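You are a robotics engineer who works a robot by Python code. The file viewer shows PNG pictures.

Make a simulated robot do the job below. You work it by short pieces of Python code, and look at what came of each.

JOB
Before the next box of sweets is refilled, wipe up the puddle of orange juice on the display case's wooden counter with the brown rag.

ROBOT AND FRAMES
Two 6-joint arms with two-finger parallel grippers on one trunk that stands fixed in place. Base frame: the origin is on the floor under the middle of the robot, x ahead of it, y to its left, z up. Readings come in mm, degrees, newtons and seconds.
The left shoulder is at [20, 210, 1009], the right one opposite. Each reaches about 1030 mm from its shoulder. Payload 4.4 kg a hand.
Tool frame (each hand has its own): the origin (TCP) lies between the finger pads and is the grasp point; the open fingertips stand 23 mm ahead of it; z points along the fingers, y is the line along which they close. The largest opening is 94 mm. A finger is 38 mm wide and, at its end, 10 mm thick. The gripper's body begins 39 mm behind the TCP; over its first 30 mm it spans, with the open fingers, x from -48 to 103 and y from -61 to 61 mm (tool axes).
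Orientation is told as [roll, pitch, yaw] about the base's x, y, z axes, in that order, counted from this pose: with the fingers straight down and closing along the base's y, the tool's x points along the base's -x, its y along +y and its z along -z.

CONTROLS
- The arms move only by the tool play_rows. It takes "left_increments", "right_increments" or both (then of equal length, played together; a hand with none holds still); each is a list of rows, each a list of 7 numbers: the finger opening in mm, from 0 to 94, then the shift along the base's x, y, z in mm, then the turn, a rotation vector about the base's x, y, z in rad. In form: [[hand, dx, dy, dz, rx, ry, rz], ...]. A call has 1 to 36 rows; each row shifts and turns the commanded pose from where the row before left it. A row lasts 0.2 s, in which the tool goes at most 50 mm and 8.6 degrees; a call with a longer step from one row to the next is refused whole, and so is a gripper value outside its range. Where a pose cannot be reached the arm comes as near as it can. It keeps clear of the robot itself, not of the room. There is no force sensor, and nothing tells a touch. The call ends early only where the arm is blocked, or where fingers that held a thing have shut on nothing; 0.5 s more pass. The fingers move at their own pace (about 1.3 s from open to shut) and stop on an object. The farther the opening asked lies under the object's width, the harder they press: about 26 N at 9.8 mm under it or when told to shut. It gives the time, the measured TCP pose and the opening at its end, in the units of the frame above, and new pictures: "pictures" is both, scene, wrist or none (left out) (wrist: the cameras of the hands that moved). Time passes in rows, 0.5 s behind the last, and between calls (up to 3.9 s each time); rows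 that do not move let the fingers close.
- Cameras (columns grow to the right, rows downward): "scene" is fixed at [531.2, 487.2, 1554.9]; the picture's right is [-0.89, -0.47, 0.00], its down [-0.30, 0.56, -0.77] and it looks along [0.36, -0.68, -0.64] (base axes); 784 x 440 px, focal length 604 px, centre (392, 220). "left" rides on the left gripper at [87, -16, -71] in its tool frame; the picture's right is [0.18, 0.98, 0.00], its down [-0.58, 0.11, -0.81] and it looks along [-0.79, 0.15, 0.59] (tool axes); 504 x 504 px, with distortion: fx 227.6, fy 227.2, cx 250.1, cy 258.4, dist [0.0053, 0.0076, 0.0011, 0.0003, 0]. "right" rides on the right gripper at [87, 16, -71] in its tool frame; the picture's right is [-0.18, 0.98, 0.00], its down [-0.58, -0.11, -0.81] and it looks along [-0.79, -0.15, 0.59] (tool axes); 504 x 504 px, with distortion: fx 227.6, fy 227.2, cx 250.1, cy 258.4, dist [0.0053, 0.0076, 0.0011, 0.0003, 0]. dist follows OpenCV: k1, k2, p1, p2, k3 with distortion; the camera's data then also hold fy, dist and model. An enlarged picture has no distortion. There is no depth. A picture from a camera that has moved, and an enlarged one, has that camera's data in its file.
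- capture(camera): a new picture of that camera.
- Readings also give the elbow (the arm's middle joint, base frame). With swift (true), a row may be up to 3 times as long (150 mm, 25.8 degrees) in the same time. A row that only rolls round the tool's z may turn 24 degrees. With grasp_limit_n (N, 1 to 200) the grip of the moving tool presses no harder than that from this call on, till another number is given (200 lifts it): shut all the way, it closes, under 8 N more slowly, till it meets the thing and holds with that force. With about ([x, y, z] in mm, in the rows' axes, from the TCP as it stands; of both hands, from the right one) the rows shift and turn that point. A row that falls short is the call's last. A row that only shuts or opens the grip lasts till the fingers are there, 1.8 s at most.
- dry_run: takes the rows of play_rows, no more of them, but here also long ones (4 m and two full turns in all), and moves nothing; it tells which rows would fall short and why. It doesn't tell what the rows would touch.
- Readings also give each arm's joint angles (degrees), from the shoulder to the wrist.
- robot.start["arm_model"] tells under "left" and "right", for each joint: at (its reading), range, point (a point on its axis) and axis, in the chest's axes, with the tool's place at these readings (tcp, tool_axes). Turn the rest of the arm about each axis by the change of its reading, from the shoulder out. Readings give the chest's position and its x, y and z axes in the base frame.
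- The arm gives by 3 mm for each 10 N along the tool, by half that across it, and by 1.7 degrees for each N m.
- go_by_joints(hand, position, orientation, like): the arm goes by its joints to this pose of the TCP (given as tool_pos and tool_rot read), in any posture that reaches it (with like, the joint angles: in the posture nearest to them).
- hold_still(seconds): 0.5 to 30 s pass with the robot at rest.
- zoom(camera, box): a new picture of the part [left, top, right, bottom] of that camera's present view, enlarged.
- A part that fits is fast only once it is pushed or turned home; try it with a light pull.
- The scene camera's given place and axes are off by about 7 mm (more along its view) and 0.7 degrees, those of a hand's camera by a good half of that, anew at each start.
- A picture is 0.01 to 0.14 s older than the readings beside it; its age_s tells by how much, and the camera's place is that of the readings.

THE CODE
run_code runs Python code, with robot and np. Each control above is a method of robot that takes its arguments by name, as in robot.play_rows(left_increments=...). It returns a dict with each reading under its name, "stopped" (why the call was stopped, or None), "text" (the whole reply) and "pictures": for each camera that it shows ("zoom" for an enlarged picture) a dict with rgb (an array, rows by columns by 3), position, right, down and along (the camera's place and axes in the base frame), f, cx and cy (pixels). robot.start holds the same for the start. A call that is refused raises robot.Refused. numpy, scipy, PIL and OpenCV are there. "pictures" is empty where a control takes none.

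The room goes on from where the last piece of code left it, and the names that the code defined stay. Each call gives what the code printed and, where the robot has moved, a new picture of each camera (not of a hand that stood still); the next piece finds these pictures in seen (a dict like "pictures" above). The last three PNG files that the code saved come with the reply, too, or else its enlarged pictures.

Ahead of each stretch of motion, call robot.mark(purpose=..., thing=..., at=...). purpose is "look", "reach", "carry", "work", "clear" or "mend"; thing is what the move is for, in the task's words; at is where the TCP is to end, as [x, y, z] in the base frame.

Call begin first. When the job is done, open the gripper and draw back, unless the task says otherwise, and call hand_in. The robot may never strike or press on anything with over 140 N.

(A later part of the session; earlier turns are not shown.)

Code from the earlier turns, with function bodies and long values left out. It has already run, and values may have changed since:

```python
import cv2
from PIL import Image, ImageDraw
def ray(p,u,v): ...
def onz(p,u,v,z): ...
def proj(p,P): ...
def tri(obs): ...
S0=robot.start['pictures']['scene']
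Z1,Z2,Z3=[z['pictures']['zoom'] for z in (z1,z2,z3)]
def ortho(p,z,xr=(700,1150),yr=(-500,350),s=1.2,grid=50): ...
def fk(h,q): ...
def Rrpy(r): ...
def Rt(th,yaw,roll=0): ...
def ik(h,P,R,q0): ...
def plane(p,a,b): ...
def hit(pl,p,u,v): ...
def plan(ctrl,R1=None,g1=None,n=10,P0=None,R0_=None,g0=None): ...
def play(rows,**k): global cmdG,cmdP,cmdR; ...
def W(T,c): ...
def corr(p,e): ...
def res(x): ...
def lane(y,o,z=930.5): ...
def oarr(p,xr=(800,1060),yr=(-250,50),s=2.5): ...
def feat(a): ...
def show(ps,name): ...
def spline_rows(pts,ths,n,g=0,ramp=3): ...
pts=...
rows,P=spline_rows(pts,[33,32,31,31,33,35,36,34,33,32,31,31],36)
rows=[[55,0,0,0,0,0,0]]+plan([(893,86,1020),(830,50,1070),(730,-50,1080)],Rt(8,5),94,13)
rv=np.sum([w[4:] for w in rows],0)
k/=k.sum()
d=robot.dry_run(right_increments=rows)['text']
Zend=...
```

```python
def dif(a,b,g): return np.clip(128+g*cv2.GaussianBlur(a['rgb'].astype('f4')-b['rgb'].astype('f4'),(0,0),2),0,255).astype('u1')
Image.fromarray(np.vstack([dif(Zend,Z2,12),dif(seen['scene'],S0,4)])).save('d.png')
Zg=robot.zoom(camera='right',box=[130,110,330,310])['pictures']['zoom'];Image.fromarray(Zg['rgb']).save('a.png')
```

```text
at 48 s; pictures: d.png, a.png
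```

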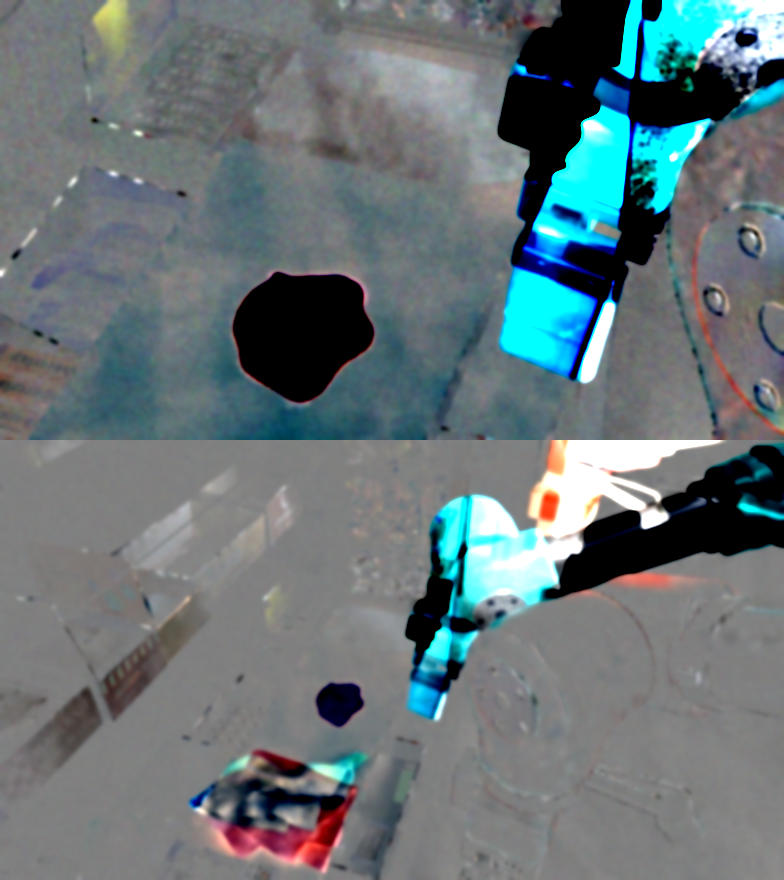

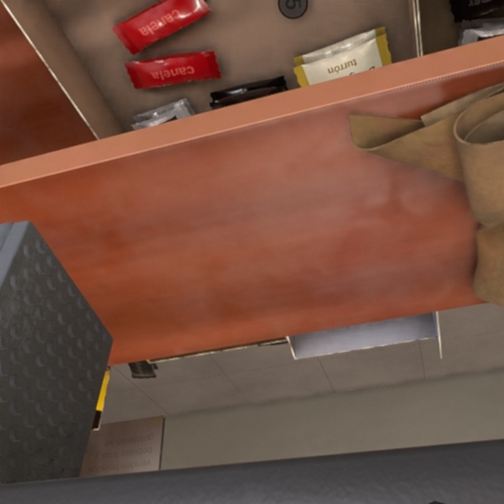

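Request:
hand_in()

```text
Handed in.
```

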